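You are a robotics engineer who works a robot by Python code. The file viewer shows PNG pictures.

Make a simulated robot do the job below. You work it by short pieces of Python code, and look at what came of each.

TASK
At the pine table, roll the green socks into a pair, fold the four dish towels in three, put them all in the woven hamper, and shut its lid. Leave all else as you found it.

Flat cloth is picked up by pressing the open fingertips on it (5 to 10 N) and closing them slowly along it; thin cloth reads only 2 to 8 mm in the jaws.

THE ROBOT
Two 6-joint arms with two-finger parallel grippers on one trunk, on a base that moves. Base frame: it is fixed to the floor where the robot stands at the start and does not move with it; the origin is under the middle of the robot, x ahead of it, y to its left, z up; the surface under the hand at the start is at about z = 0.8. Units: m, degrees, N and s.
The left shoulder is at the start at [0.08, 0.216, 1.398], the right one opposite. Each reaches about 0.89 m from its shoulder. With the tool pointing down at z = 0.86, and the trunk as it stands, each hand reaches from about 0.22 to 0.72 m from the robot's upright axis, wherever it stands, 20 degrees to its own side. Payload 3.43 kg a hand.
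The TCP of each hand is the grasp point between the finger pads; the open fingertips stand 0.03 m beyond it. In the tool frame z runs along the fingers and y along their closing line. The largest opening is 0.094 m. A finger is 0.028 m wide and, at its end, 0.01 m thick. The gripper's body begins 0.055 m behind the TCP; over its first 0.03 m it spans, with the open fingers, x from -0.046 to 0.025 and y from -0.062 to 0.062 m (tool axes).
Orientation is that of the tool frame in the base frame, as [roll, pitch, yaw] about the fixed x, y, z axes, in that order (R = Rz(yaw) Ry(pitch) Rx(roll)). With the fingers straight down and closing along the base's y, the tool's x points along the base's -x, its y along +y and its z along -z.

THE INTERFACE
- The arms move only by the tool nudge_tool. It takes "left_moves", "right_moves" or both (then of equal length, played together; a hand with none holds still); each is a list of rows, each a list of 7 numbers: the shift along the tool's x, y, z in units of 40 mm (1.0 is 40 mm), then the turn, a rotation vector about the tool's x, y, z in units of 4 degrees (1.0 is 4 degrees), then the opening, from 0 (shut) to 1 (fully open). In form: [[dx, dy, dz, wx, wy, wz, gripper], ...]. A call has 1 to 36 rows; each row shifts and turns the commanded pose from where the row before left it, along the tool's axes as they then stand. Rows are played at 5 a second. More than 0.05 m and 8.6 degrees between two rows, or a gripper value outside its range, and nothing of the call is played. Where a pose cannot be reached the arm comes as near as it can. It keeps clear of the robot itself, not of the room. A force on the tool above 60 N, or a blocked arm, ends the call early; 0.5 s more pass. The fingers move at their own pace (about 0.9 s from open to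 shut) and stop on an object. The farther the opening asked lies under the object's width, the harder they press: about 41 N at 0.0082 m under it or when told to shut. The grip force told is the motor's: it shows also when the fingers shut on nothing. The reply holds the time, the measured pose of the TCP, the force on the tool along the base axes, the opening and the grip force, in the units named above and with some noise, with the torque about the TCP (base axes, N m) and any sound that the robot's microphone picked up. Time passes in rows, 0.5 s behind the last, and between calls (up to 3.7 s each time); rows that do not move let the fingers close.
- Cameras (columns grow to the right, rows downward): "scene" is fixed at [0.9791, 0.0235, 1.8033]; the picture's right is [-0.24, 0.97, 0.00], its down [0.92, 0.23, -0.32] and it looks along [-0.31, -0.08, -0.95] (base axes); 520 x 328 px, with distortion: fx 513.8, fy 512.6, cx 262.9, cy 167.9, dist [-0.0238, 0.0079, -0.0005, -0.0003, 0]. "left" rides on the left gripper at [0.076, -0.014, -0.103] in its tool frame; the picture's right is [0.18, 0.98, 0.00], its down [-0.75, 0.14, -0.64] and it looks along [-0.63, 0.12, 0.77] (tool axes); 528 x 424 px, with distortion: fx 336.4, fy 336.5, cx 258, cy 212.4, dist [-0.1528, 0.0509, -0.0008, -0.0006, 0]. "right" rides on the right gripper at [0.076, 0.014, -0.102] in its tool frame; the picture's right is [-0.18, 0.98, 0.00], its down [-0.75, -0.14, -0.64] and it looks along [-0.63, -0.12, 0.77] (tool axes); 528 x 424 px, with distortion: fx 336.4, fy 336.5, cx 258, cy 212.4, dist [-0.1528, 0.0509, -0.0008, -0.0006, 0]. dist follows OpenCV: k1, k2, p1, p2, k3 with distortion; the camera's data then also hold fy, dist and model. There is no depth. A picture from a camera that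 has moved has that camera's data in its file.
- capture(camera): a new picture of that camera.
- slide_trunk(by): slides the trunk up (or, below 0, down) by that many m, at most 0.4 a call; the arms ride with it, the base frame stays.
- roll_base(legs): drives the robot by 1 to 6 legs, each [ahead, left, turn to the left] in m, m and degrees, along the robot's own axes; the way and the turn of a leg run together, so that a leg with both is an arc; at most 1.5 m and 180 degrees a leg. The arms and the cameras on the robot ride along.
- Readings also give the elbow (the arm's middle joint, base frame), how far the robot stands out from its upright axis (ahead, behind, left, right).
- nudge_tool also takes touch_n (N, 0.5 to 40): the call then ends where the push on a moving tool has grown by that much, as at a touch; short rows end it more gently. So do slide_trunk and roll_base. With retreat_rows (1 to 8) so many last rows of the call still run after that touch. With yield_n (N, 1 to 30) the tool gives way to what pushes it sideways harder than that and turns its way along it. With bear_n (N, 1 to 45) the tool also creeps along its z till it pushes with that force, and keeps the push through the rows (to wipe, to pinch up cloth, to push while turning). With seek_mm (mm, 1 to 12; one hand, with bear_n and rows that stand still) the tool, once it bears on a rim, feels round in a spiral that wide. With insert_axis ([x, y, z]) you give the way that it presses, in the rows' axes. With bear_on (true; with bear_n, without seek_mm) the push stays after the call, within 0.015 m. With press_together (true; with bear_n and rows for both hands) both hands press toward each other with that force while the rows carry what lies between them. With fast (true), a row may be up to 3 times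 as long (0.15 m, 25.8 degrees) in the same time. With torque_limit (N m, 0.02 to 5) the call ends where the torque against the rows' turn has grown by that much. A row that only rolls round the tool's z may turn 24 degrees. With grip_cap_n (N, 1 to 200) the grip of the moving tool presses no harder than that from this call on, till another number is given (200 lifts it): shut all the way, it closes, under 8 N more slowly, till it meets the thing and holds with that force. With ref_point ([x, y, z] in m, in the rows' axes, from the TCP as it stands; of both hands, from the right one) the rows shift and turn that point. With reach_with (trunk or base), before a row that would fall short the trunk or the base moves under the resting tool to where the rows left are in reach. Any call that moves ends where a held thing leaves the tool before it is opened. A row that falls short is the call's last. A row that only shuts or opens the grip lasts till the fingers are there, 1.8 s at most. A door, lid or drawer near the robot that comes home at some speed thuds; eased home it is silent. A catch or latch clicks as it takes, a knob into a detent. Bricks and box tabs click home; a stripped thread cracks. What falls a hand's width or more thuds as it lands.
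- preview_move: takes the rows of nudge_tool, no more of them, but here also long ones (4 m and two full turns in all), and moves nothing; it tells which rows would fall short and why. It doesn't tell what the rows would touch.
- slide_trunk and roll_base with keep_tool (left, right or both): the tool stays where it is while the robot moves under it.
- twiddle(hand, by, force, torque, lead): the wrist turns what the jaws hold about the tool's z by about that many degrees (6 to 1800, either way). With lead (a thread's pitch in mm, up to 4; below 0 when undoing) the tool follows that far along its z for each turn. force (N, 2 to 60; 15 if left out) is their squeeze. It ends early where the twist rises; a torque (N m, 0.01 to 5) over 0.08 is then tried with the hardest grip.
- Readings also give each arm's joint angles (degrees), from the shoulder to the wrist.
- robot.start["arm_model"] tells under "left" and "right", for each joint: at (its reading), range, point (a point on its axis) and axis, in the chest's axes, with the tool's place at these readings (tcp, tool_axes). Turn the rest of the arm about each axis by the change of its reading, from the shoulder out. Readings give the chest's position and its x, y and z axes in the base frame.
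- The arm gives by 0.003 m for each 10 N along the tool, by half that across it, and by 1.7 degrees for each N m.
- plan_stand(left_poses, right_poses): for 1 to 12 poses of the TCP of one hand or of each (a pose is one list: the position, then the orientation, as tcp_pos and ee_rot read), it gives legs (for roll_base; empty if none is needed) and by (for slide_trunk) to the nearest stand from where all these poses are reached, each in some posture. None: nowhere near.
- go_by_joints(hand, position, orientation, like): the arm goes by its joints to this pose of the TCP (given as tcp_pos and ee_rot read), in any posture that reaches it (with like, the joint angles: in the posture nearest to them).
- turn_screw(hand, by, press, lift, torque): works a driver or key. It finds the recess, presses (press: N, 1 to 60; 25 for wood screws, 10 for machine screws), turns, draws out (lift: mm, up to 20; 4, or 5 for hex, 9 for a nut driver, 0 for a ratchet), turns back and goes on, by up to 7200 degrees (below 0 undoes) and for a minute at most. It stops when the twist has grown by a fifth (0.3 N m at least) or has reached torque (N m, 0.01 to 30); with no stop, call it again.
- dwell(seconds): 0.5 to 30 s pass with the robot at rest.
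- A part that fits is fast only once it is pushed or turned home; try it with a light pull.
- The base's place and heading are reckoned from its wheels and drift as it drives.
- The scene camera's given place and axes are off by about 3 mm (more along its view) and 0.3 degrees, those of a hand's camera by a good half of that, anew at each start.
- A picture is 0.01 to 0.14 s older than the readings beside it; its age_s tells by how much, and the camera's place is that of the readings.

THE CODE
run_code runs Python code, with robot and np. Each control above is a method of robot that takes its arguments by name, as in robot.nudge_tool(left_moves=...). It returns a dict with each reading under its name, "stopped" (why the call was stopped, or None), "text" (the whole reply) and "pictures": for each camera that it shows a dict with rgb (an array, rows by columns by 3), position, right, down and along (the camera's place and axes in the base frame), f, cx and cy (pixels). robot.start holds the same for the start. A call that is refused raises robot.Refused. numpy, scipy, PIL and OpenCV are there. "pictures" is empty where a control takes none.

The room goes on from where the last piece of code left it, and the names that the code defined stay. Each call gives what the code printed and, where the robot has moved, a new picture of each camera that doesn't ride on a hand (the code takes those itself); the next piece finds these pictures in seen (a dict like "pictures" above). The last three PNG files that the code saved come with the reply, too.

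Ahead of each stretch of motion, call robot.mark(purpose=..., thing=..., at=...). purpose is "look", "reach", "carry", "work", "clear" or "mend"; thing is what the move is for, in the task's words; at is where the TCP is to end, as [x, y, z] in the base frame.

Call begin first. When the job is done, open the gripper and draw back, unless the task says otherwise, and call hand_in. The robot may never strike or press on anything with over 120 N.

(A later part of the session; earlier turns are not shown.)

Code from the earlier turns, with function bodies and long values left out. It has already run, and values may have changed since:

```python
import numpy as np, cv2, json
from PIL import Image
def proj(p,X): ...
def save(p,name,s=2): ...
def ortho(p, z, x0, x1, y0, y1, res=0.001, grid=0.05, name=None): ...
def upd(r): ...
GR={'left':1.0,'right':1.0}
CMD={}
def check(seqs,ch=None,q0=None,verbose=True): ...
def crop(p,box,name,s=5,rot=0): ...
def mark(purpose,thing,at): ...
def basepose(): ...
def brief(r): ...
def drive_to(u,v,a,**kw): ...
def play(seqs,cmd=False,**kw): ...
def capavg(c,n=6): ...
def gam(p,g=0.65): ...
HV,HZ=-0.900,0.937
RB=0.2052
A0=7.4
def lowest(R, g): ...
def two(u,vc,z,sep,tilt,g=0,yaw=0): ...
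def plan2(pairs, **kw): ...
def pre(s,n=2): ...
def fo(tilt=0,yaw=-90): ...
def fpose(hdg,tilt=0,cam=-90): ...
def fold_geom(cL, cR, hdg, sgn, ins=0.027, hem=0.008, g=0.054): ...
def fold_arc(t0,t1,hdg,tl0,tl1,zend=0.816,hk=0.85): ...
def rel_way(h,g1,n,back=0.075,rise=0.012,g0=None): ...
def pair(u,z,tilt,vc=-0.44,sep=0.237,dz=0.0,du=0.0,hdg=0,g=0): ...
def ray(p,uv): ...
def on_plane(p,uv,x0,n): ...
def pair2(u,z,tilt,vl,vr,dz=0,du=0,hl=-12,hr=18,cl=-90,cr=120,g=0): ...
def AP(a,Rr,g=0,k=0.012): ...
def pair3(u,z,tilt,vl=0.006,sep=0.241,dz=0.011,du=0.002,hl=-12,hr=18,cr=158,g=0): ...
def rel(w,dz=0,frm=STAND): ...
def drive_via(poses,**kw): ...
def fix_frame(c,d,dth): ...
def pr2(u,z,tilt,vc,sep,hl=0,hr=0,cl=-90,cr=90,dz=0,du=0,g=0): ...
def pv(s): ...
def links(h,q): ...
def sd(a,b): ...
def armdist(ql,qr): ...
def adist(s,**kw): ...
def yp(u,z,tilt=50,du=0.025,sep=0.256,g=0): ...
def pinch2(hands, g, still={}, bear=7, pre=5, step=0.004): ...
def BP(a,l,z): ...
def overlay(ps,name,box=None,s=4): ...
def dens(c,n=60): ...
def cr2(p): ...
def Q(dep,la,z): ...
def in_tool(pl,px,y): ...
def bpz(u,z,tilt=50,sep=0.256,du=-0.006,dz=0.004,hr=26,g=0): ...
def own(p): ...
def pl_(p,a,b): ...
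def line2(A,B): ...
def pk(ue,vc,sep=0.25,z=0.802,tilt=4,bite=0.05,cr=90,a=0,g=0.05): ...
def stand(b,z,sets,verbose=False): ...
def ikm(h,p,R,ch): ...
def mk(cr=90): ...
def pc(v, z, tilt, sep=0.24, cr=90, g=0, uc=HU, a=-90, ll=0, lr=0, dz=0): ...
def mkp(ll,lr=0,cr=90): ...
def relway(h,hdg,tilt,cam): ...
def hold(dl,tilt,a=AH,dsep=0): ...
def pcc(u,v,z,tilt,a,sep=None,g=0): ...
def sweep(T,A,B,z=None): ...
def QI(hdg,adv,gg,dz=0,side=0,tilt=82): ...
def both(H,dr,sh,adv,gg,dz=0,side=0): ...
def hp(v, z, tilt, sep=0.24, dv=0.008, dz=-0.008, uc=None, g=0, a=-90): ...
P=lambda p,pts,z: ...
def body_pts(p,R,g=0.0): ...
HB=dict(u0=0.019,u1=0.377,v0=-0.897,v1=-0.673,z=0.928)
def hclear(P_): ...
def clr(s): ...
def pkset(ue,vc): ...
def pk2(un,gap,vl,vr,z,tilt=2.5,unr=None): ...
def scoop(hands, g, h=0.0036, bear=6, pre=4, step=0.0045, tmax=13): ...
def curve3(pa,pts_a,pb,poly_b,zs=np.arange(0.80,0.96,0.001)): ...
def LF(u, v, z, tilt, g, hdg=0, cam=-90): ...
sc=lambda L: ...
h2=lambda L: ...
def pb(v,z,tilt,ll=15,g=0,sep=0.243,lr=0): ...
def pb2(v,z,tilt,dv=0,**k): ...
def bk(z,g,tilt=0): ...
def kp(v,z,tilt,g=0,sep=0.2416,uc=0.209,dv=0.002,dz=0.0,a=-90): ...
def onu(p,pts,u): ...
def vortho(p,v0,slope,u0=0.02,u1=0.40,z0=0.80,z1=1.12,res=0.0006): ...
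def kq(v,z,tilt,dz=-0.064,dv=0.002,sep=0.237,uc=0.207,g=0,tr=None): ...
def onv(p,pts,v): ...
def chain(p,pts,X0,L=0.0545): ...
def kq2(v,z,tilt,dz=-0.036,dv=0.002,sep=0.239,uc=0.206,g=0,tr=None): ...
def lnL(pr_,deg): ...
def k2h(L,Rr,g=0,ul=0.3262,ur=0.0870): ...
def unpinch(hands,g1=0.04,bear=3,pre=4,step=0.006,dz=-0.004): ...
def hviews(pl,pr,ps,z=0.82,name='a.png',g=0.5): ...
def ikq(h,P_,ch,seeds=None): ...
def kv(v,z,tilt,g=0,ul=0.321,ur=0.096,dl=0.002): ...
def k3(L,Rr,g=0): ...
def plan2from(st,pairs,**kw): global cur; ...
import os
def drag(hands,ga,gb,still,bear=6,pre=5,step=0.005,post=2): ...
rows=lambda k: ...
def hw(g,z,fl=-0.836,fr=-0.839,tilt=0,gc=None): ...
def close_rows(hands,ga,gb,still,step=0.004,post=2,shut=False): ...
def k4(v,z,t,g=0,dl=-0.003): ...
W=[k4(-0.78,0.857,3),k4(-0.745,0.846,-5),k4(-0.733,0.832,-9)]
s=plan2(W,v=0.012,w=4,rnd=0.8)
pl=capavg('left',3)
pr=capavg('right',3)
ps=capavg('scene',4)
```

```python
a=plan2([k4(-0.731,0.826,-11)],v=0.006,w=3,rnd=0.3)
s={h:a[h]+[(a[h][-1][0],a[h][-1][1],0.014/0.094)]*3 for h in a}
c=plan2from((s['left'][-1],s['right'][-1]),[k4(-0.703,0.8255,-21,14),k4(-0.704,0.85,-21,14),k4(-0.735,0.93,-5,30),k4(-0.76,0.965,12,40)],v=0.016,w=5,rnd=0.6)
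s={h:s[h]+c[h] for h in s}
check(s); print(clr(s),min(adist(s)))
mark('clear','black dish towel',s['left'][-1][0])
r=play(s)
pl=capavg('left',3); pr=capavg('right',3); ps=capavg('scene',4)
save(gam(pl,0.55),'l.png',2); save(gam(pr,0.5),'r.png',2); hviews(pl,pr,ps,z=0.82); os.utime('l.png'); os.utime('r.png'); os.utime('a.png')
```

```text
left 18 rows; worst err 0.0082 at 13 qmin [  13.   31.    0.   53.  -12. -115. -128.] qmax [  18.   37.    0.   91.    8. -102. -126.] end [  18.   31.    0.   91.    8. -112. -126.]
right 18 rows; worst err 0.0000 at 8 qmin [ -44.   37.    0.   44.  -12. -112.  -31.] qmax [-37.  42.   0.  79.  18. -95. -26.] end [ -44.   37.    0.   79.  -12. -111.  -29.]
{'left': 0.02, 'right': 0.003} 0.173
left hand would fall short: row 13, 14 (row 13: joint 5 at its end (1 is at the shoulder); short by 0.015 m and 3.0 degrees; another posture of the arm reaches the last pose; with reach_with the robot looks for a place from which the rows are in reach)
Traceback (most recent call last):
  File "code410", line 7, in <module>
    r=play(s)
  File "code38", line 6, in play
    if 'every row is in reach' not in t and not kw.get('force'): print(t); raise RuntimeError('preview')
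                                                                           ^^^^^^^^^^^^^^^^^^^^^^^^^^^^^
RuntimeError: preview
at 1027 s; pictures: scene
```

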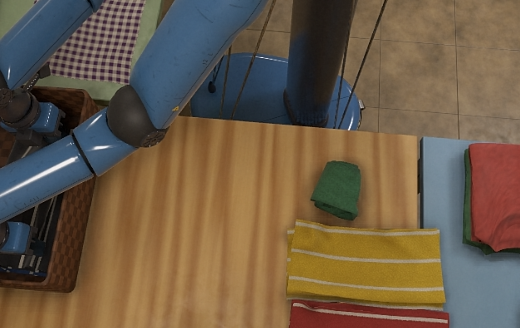

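```python
a=plan2([k4(-0.731,0.8265,-10)],v=0.006,w=3,rnd=0.3)
s={h:a[h]+[(a[h][-1][0],a[h][-1][1],0.014/0.094)]*3 for h in a}
c=plan2from((s['left'][-1],s['right'][-1]),[k4(-0.706,0.8265,-14,14),k4(-0.708,0.852,-11,14),k4(-0.742,0.89,3,24),k4(-0.765,0.955,16,40)],v=0.015,w=5,rnd=0.5)
s={h:s[h]+c[h] for h in s}
check(s); print(clr(s),min(adist(s)))
assert min(clr(s).values())>=0.008
mark('clear','black dish towel',s['left'][-1][0])
r=play(s)
pl=capavg('left',3); pr=capavg('right',3); ps=capavg('scene',4)
save(gam(pl,0.55),'l.png',2); save(gam(pr,0.5),'r.png',2); hviews(pl,pr,ps,z=0.82); os.utime('l.png'); os.utime('r.png'); os.utime('a.png')
```

```text
left 17 rows; worst err 0.0000 at 6 qmin [  14.   29.    0.   59.   -8. -109. -129.] qmax [  18.   34.    0.   92.   11. -102. -126.] end [  18.   29.    0.   92.   11. -108. -126.]
right 17 rows; worst err 0.0000 at 7 qmin [ -45.   36.    0.   50.  -15. -108.  -29.] qmax [-38.  40.   0.  79.  12. -95. -26.] end [ -45.   36.    0.   79.  -15. -108.  -29.]
{'left': 0.023, 'right': 0.012} 0.172
t 1031.5 stopped: None
  left [ 0.3175 -0.7597  0.9839] z [ 0.   -0.28 -0.96] y [ 0.   -0.96  0.28] F [-0.6 -2.9 -1.9] gap 0.094 gf 0.0 q [18, 28, 0, 92, 11, -108, -126]
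  right [ 0.0973 -0.7571  0.9838] z [-0.   -0.27 -0.96] y [ 0.    0.96 -0.27] F [ 0.1 -0.1 -2. ] gap 0.0937 gf 0.0 q [-45, 36, 0, 79, -16, -108, -29]
  base [ -0.236  -0.329 -67.9  ] chest z 1.3509
  | stops so far: 1
at 1031 s; pictures: scene, a.png, l.png, r.png
```

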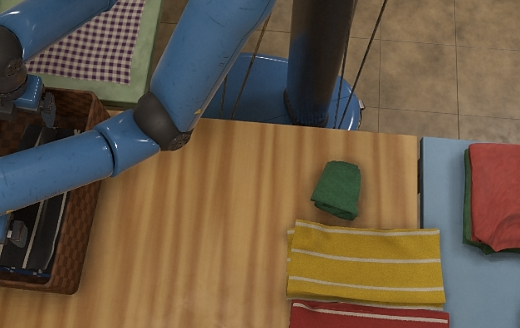

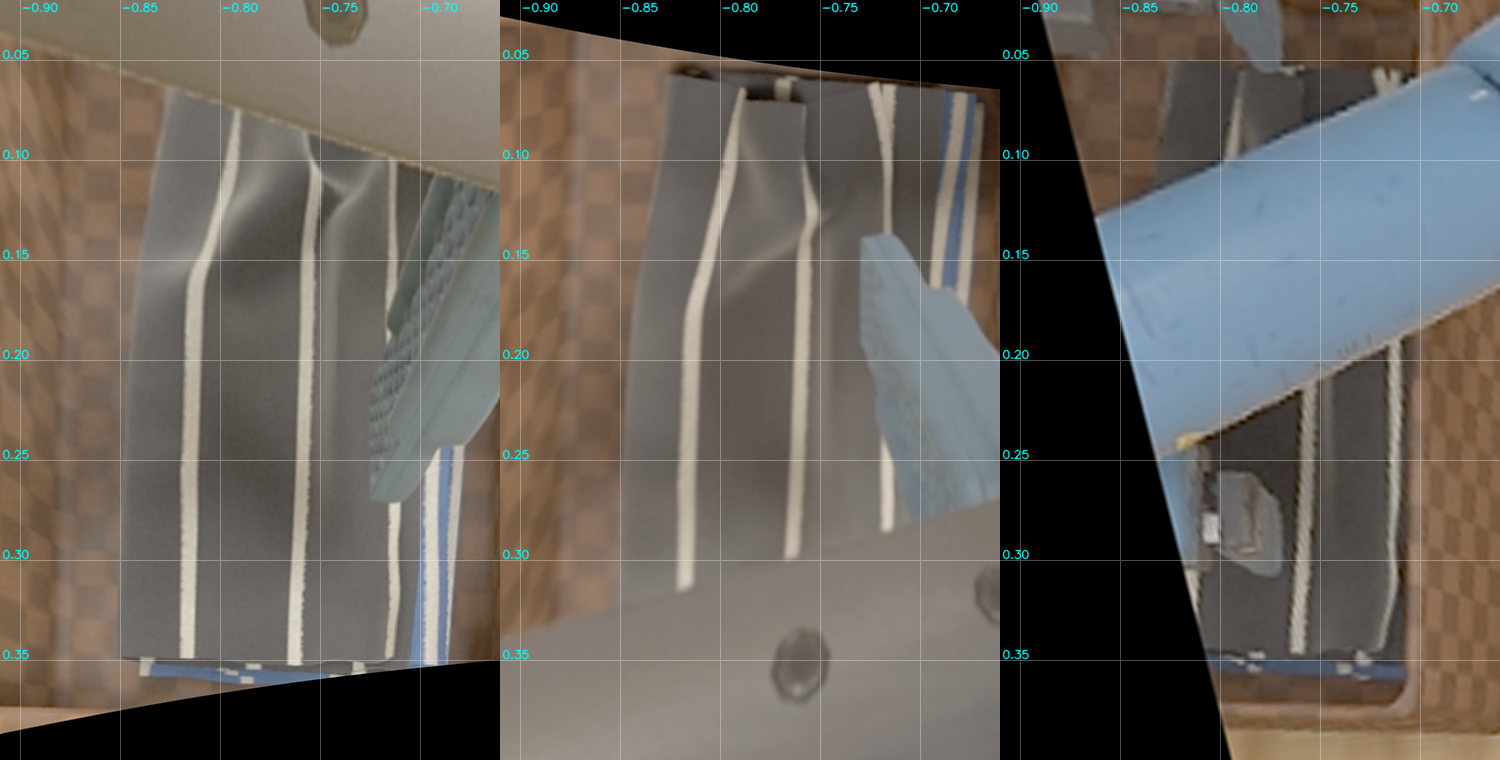

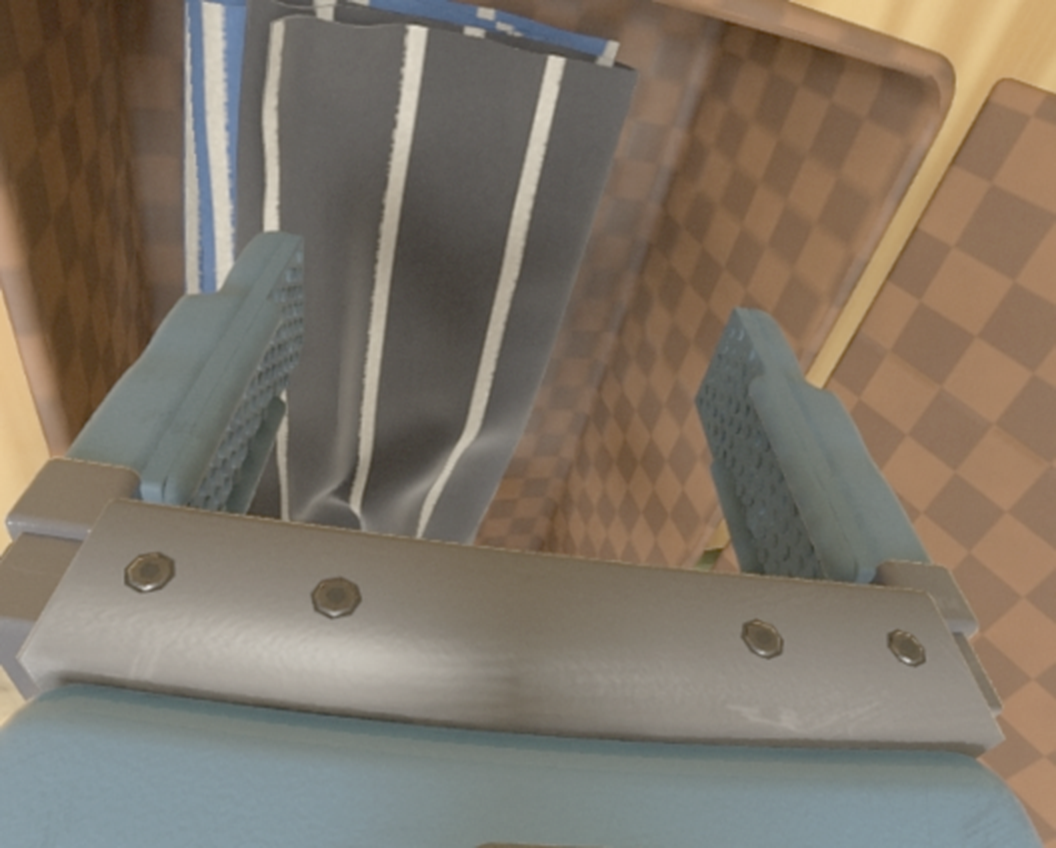

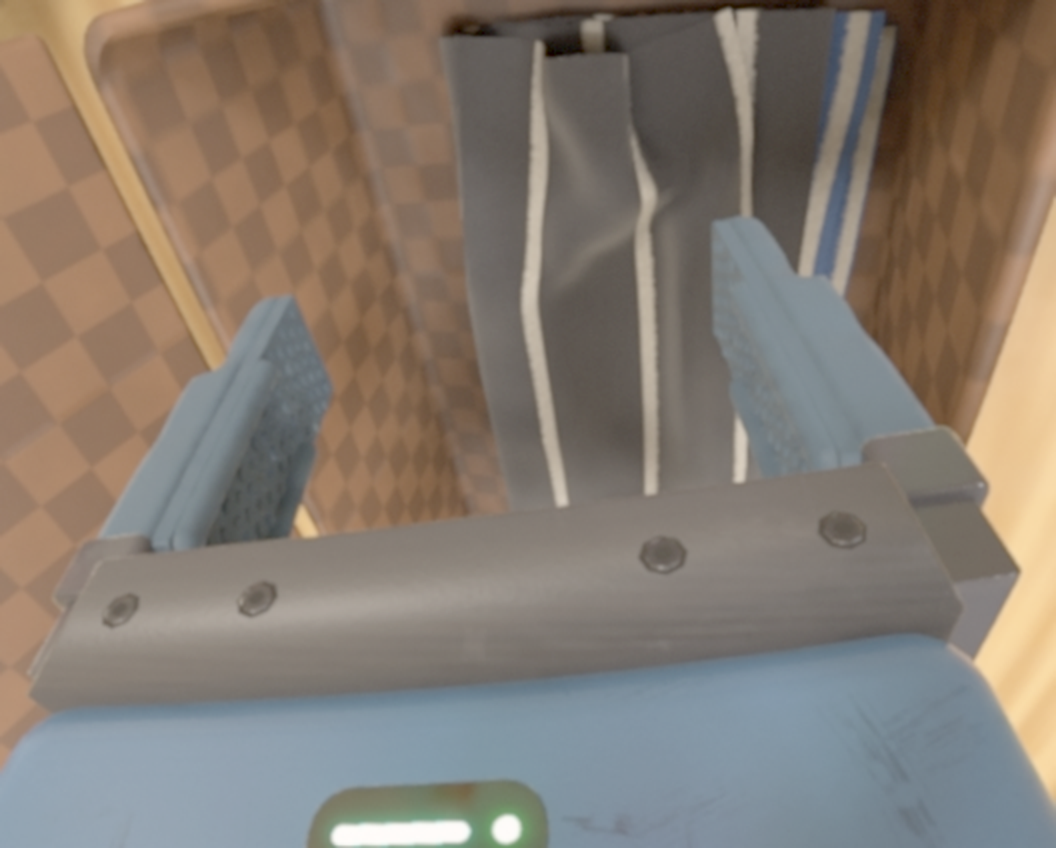

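```python
print(HB); print(HV,HZ,RB,A0)
def rimov(p,name,HBx,s=2):
    im=np.array(Image.fromarray(gam(p,0.55)['rgb']).resize((p['rgb'].shape[1]*s,p['rgb'].shape[0]*s),Image.LANCZOS))
    u0,u1,v0,v1=HBx
    for z,col in ((0.928,(0,255,0)),(0.809,(255,255,0))):
        C=[(u0,v0),(u1,v0),(u1,v1),(u0,v1),(u0,v0)]
        pts=np.concatenate([np.linspace([*a,z],[*b_,z],80) for a,b_ in zip(C[:-1],C[1:])])
        for x,y in proj(p,pts):
            if 0<=x<p['rgb'].shape[1] and 0<=y<p['rgb'].shape[0]: cv2.circle(im,(int(round(x*s+(s-1)/2)),int(round(y*s+(s-1)/2))),1,col,-1)
    Image.fromarray(im).save(name)
old=(0.019,0.377,-0.897,-0.673)
rimov(pl,'l.png',old); rimov(pr,'r.png',old); rimov(ps,'s.png',old,4)
Image.open('s.png').crop((0,280,520,1260)).save('s.png')
```

```text
{'u0': 0.019, 'u1': 0.377, 'v0': -0.897, 'v1': -0.673, 'z': 0.928}
-0.9 0.937 0.2052 7.4
at 1031 s; pictures: l.png, r.png, s.png
```

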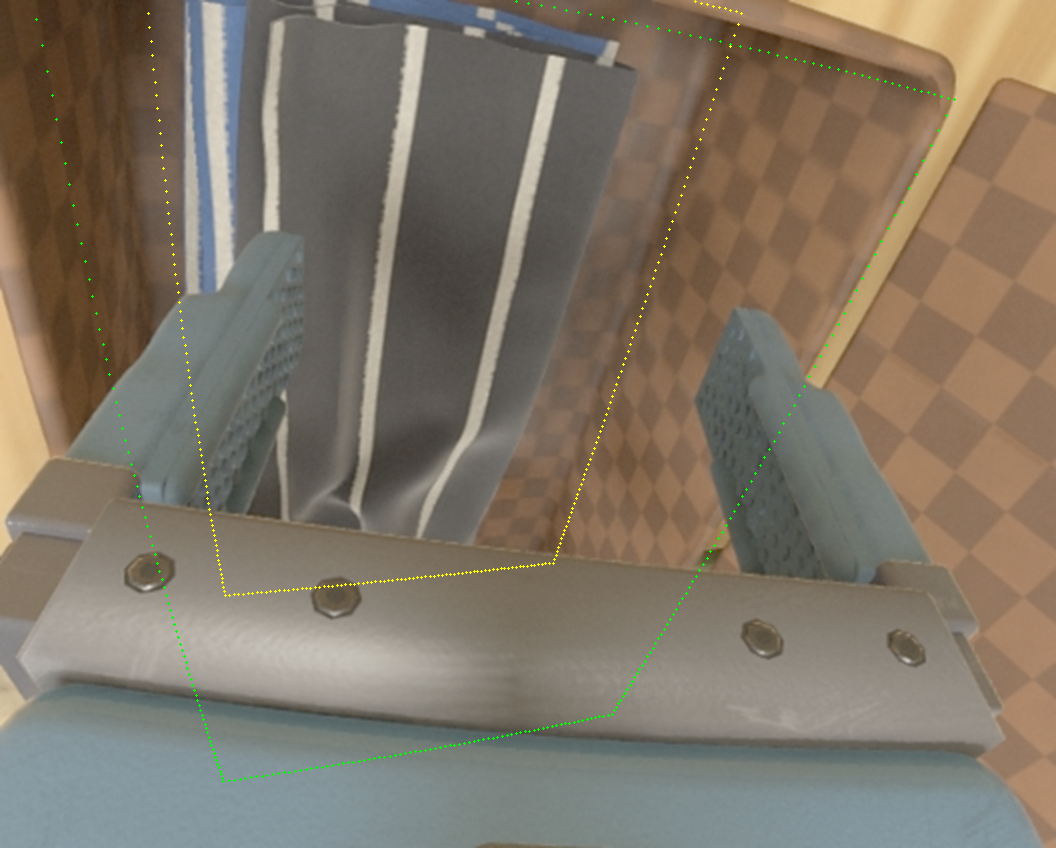

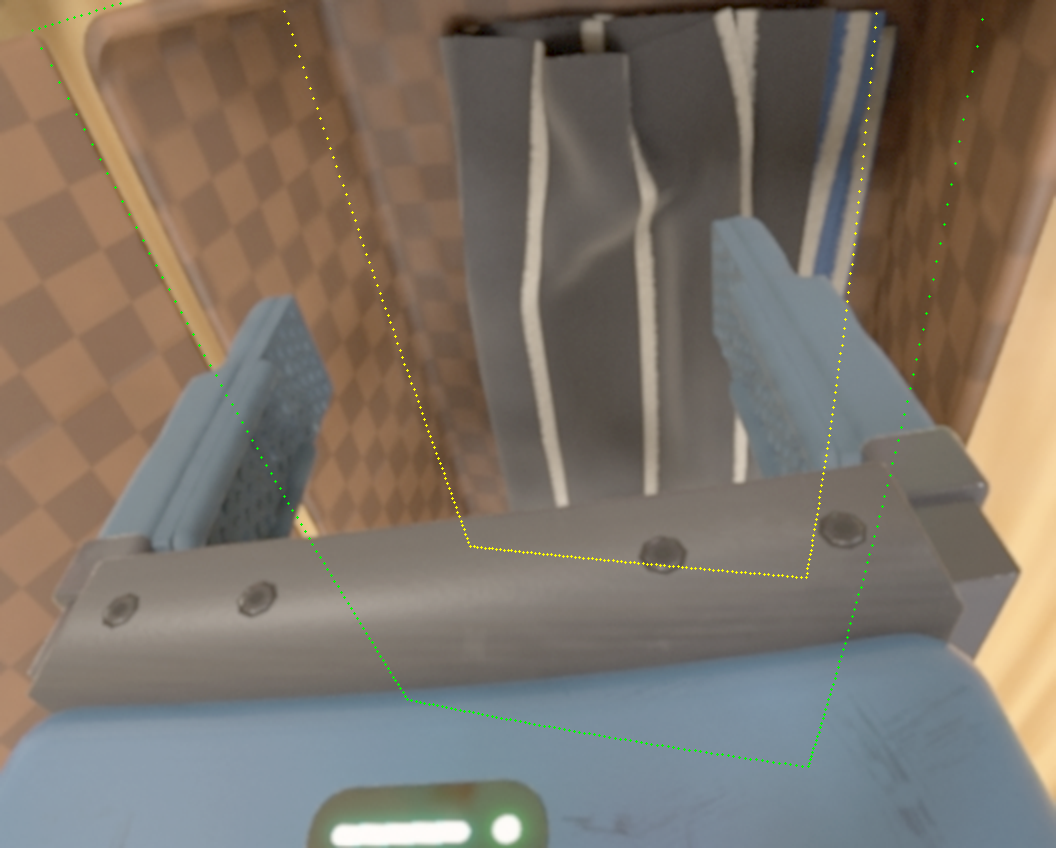

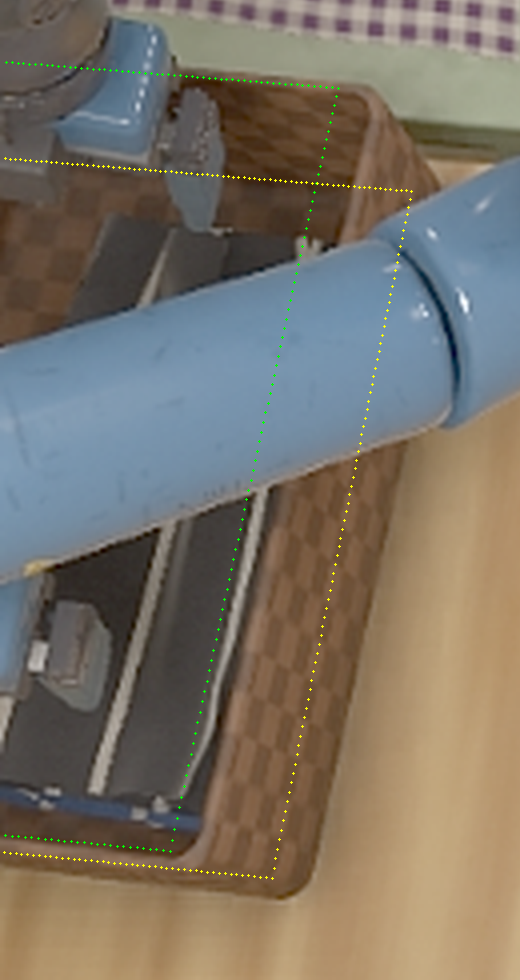

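```python
ortho(gam(pl,0.55),0.928,0.15,0.42,-0.93,-0.62,res=0.0005,grid=0.02,name='l.png')
ortho(gam(pr,0.55),0.928,-0.02,0.25,-0.93,-0.62,res=0.0005,grid=0.02,name='r.png')
ortho(gam(ps,0.55),0.928,-0.02,0.42,-0.85,-0.60,res=0.0005,grid=0.02,name='s.png')
```

```text
at 1031 s; pictures: l.png, r.png, s.png
```

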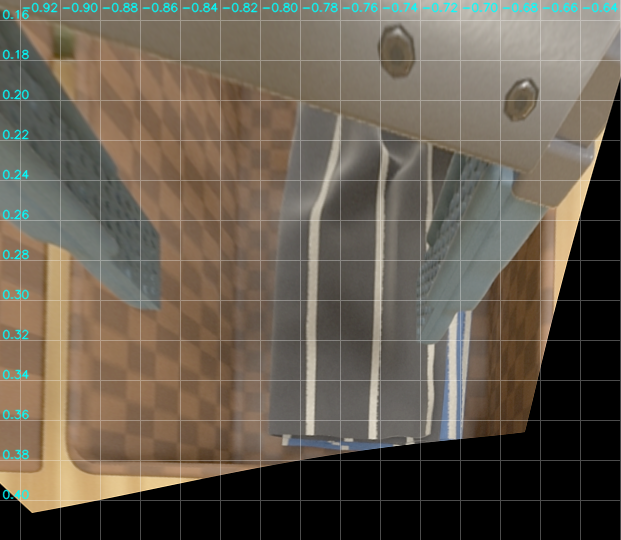

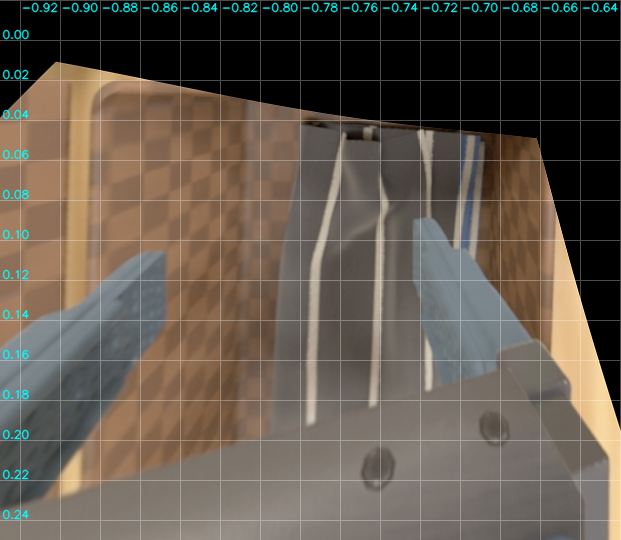

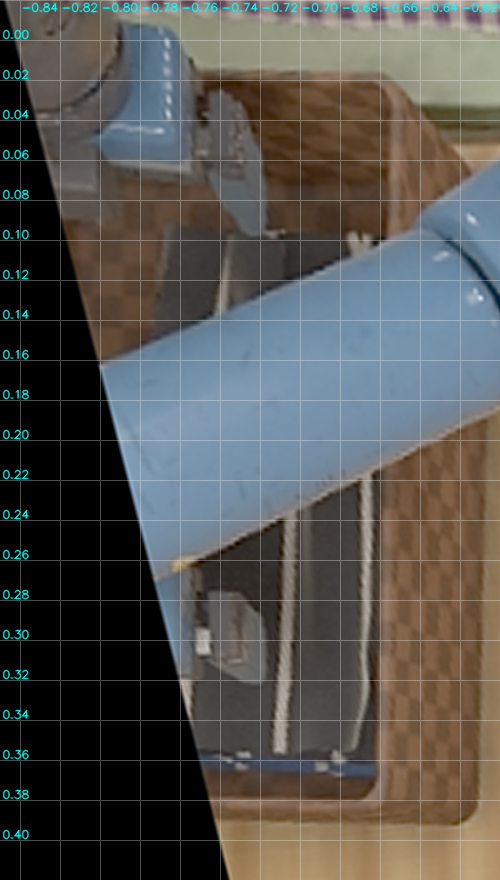

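```python
HB.update(u0=0.025,u1=0.379,v0=-0.880,v1=-0.665)
def hclear(P_):
    u,v,z=P_.T; H=HB; vv=v+(u-0.2)*0.026       # hamper axes
    din=np.minimum(np.minimum(u-0.024,0.380-u),np.minimum(vv+0.885,-0.661-vv))
    dxy=np.where(din>0,din,np.maximum(-din-0.008,0))
    d=np.hypot(dxy,np.maximum(z-H['z'],0))
    lid=np.where((z>0.93)&(z<1.185)&(u>0.0)&(u<0.395),vv-(-0.889-(z-0.937)*0.12),1)
    return float(min(d.min(),lid.min()))
_play1=play
def play(seqs,**kw):
    for h,s_ in seqs.items():
        assert all(-1e-6<=x[2]<=1.0001 for x in s_),'jaw value'
    return _play1(seqs,**kw)
GR['left']=GR['right']=1.0
ps=capavg('scene',12)
ortho(gam(ps,0.8),0.805,0.05,0.56,-0.32,0.10,res=0.0005,grid=0.02,name='s.png')
crop(gam(ps,0.8),(275,205,460,328),'s2.png',7)
```

```text
at 1031 s; pictures: s.png, s2.png
```

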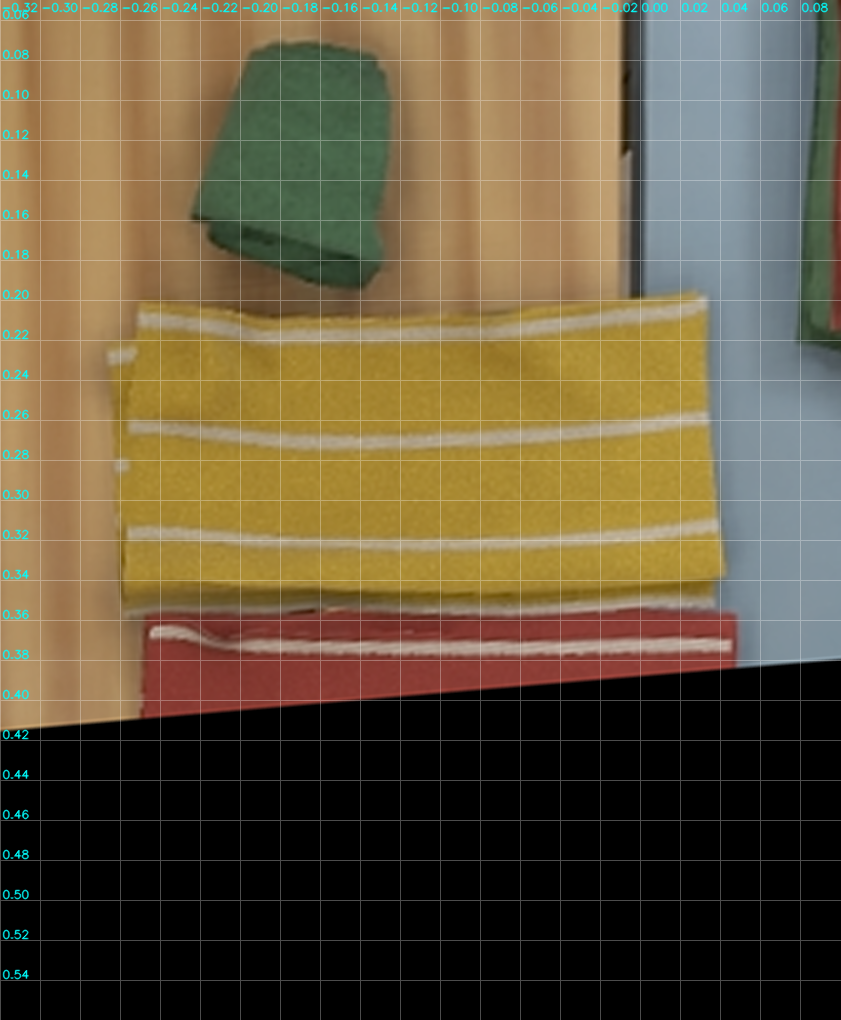

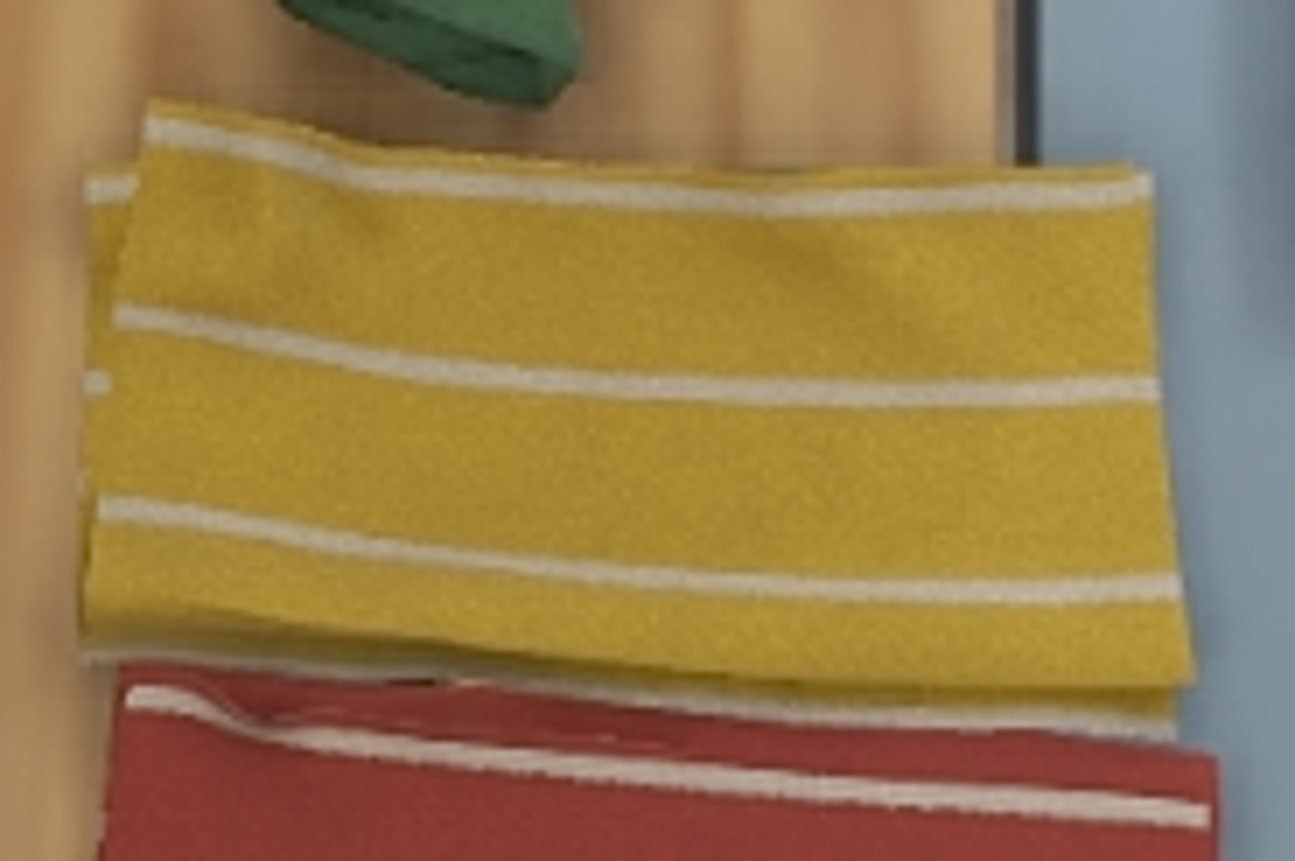

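```python
mark('reach','yellow dish towel',[0.225,0.005,0.93])
r=upd(robot.slide_trunk(by=0.04)); CMD.clear()
r=drive_to(-0.2775,-0.225,0)
fix_frame(np.array([0.2,-0.1,0]),np.array([-0.0125,0.005,0]),0)
brief(r)
pl=capavg('left',3); pr=capavg('right',3); ps=capavg('scene',3)
overlay(ps,'s.png',s=2); save(gam(pl,0.8),'l.png',2); save(gam(pr,0.8),'r.png',2)
```

```text
t 1036.2 stopped: None
  left [0.3339 0.113  1.0243] z [ 0.25 -0.1  -0.96] y [ 0.89 -0.37  0.27] F [ 1.8 -2.  -0.1] gap 0.094 gf 0.0 q [18, 28, 0, 92, 11, -108, -126]
  right [ 0.2465 -0.0886  1.0238] z [ 0.25 -0.11 -0.96] y [-0.89  0.38 -0.27] F [-1.7 -0.6 -2.1] gap 0.0937 gf 0.0 q [-45, 36, 0, 79, -15, -108, -29]
  base [-0.277 -0.226 -0.7  ] chest z 1.391
  | stops so far: 1
t 1036.2 stopped: None
  left [0.3214 0.118  1.0243] z [ 0.25 -0.1  -0.96] y [ 0.89 -0.37  0.27] F [ 1.8 -2.  -0.1] gap 0.094 gf 0.0 q [18, 28, 0, 92, 11, -108, -126]
  right [ 0.234  -0.0836  1.0238] z [ 0.25 -0.11 -0.96] y [-0.89  0.38 -0.27] F [-1.7 -0.6 -2.1] gap 0.0937 gf 0.0 q [-45, 36, 0, 79, -15, -108, -29]
  base [-0.29  -0.221 -0.7  ] chest z 1.391
  | stops so far: 1
at 1036 s; pictures: scene, s.png, l.png, r.png
```

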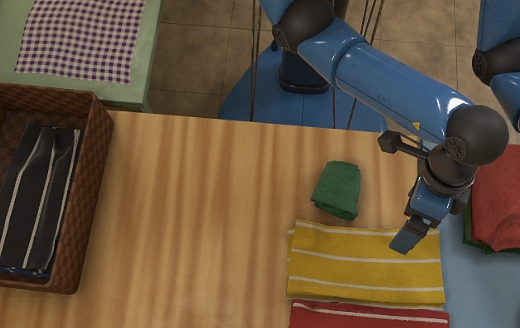

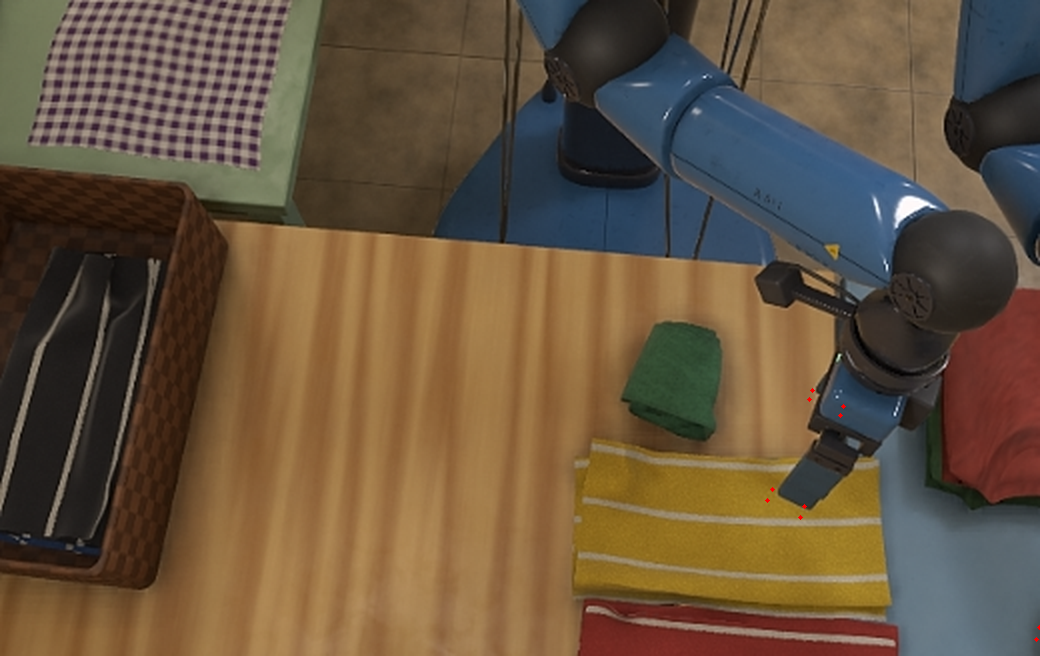

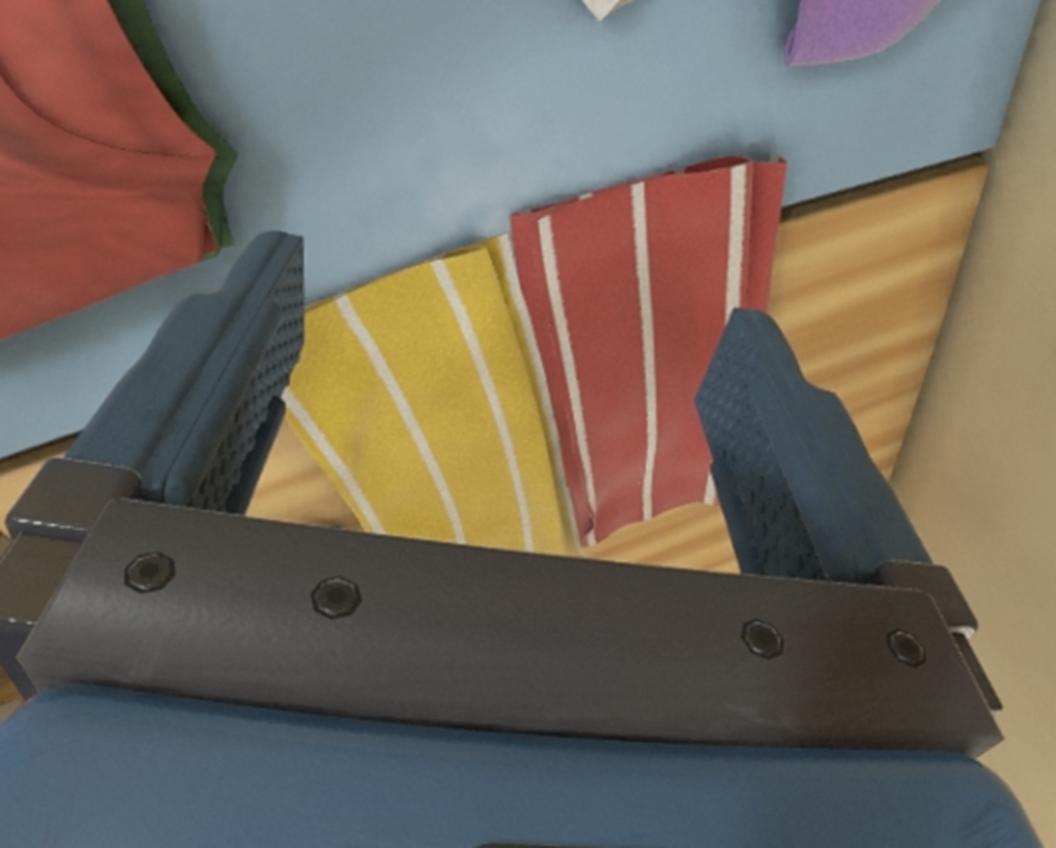

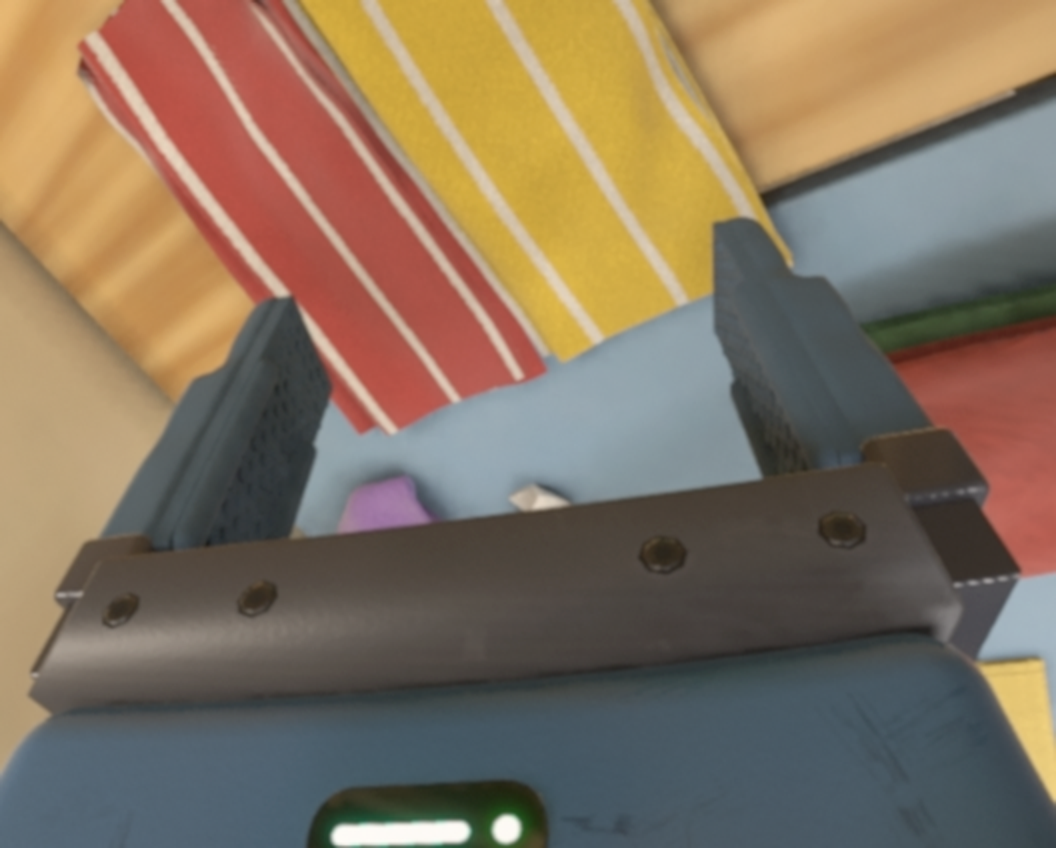

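```python
def tviews(ps_,z=0.803,box=(0.10,0.42,-0.12,0.10),res=0.0005,name='a.png',g=0.8):
    ims=[]
    for p in ps_:
        ortho(gam(p,g),z,*box,res=res,grid=0.02,name='t.png'); ims.append(np.array(Image.open('t.png')))
    Image.fromarray(np.hstack(ims)).save(name)
tviews([pl,pr,ps],z=0.8005)
```

```text
at 1036 s; pictures: t.png, a.png
```

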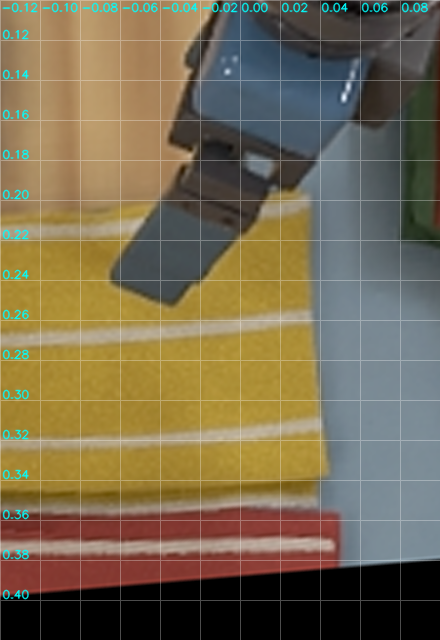

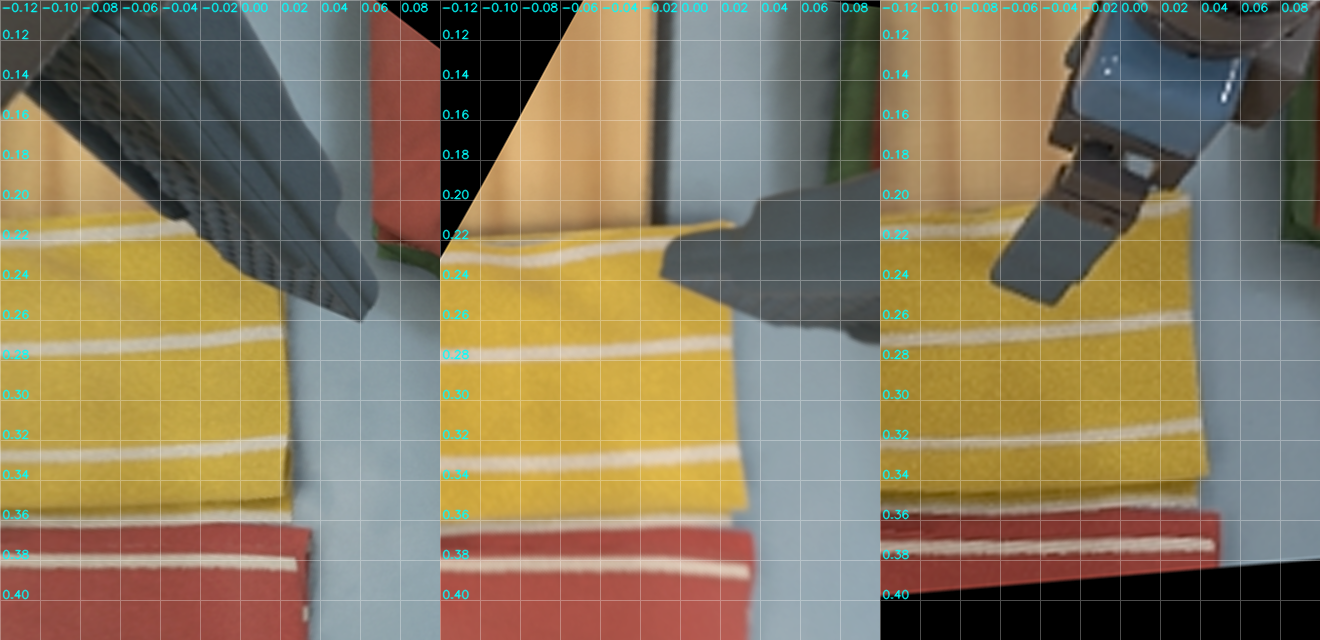

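```python
fix_frame(np.array([0.356,0.03,0]),np.array([-0.0075,0.0125,0]),1.2)
print(np.round(basepose(),3))
W=[pk2(0.196,0.052,0.008,-0.232,0.905,tilt=10,unr=0.198),pk2(0.196,0.052,0.008,-0.238,0.858,tilt=5,unr=0.198)]
s=plan2(W,v=0.035,w=6); check(s); print(min(adist(s)))
mark('reach','yellow dish towel',W[-1][0][0])
r=play(s)
pl=capavg('left',4); pr=capavg('right',4); ps=capavg('scene',3)
overlay(ps,'s.png',s=2); save(gam(pl,0.8),'l.png',2); save(gam(pr,0.8),'r.png',2)
```

```text
[-0.292 -0.222  0.5  ]
left 9 rows; worst err 0.0000 at 2 qmin [   2.    9.    0.   93.    0. -108. -124.] qmax [  18.   27.    0.  105.   10. -101.  -92.] end [   2.   10.    0.   96.    0. -101.  -92.]
right 9 rows; worst err 0.0000 at 7 qmin [ -44.   16.    0.   80.  -15. -108.  -65.] qmax [-26.  35.   0.  95.  -2. -99. -30.] end [-26.  17.   0.  86.  -2. -99. -65.]
0.177
t 1038.4 stopped: None
  left [0.2183 0.0091 0.8876] z [ 0.09  0.   -1.  ] y [1.   0.01 0.09] F [1.4 0.  0.8] gap 0.0522 gf 0.1 q [2, 10, 0, 96, 0, -101, -92]
  right [ 0.2213 -0.2378  0.8881] z [ 0.09  0.   -1.  ] y [-1.   -0.   -0.09] F [-0.3 -0.6 -0.1] gap 0.0528 gf 0.0 q [-26, 17, 0, 86, -2, -99, -65]
  base [-0.292 -0.222  0.5  ] chest z 1.391
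  | stops so far: 1
at 1038 s; pictures: scene, s.png, l.png, r.png
```

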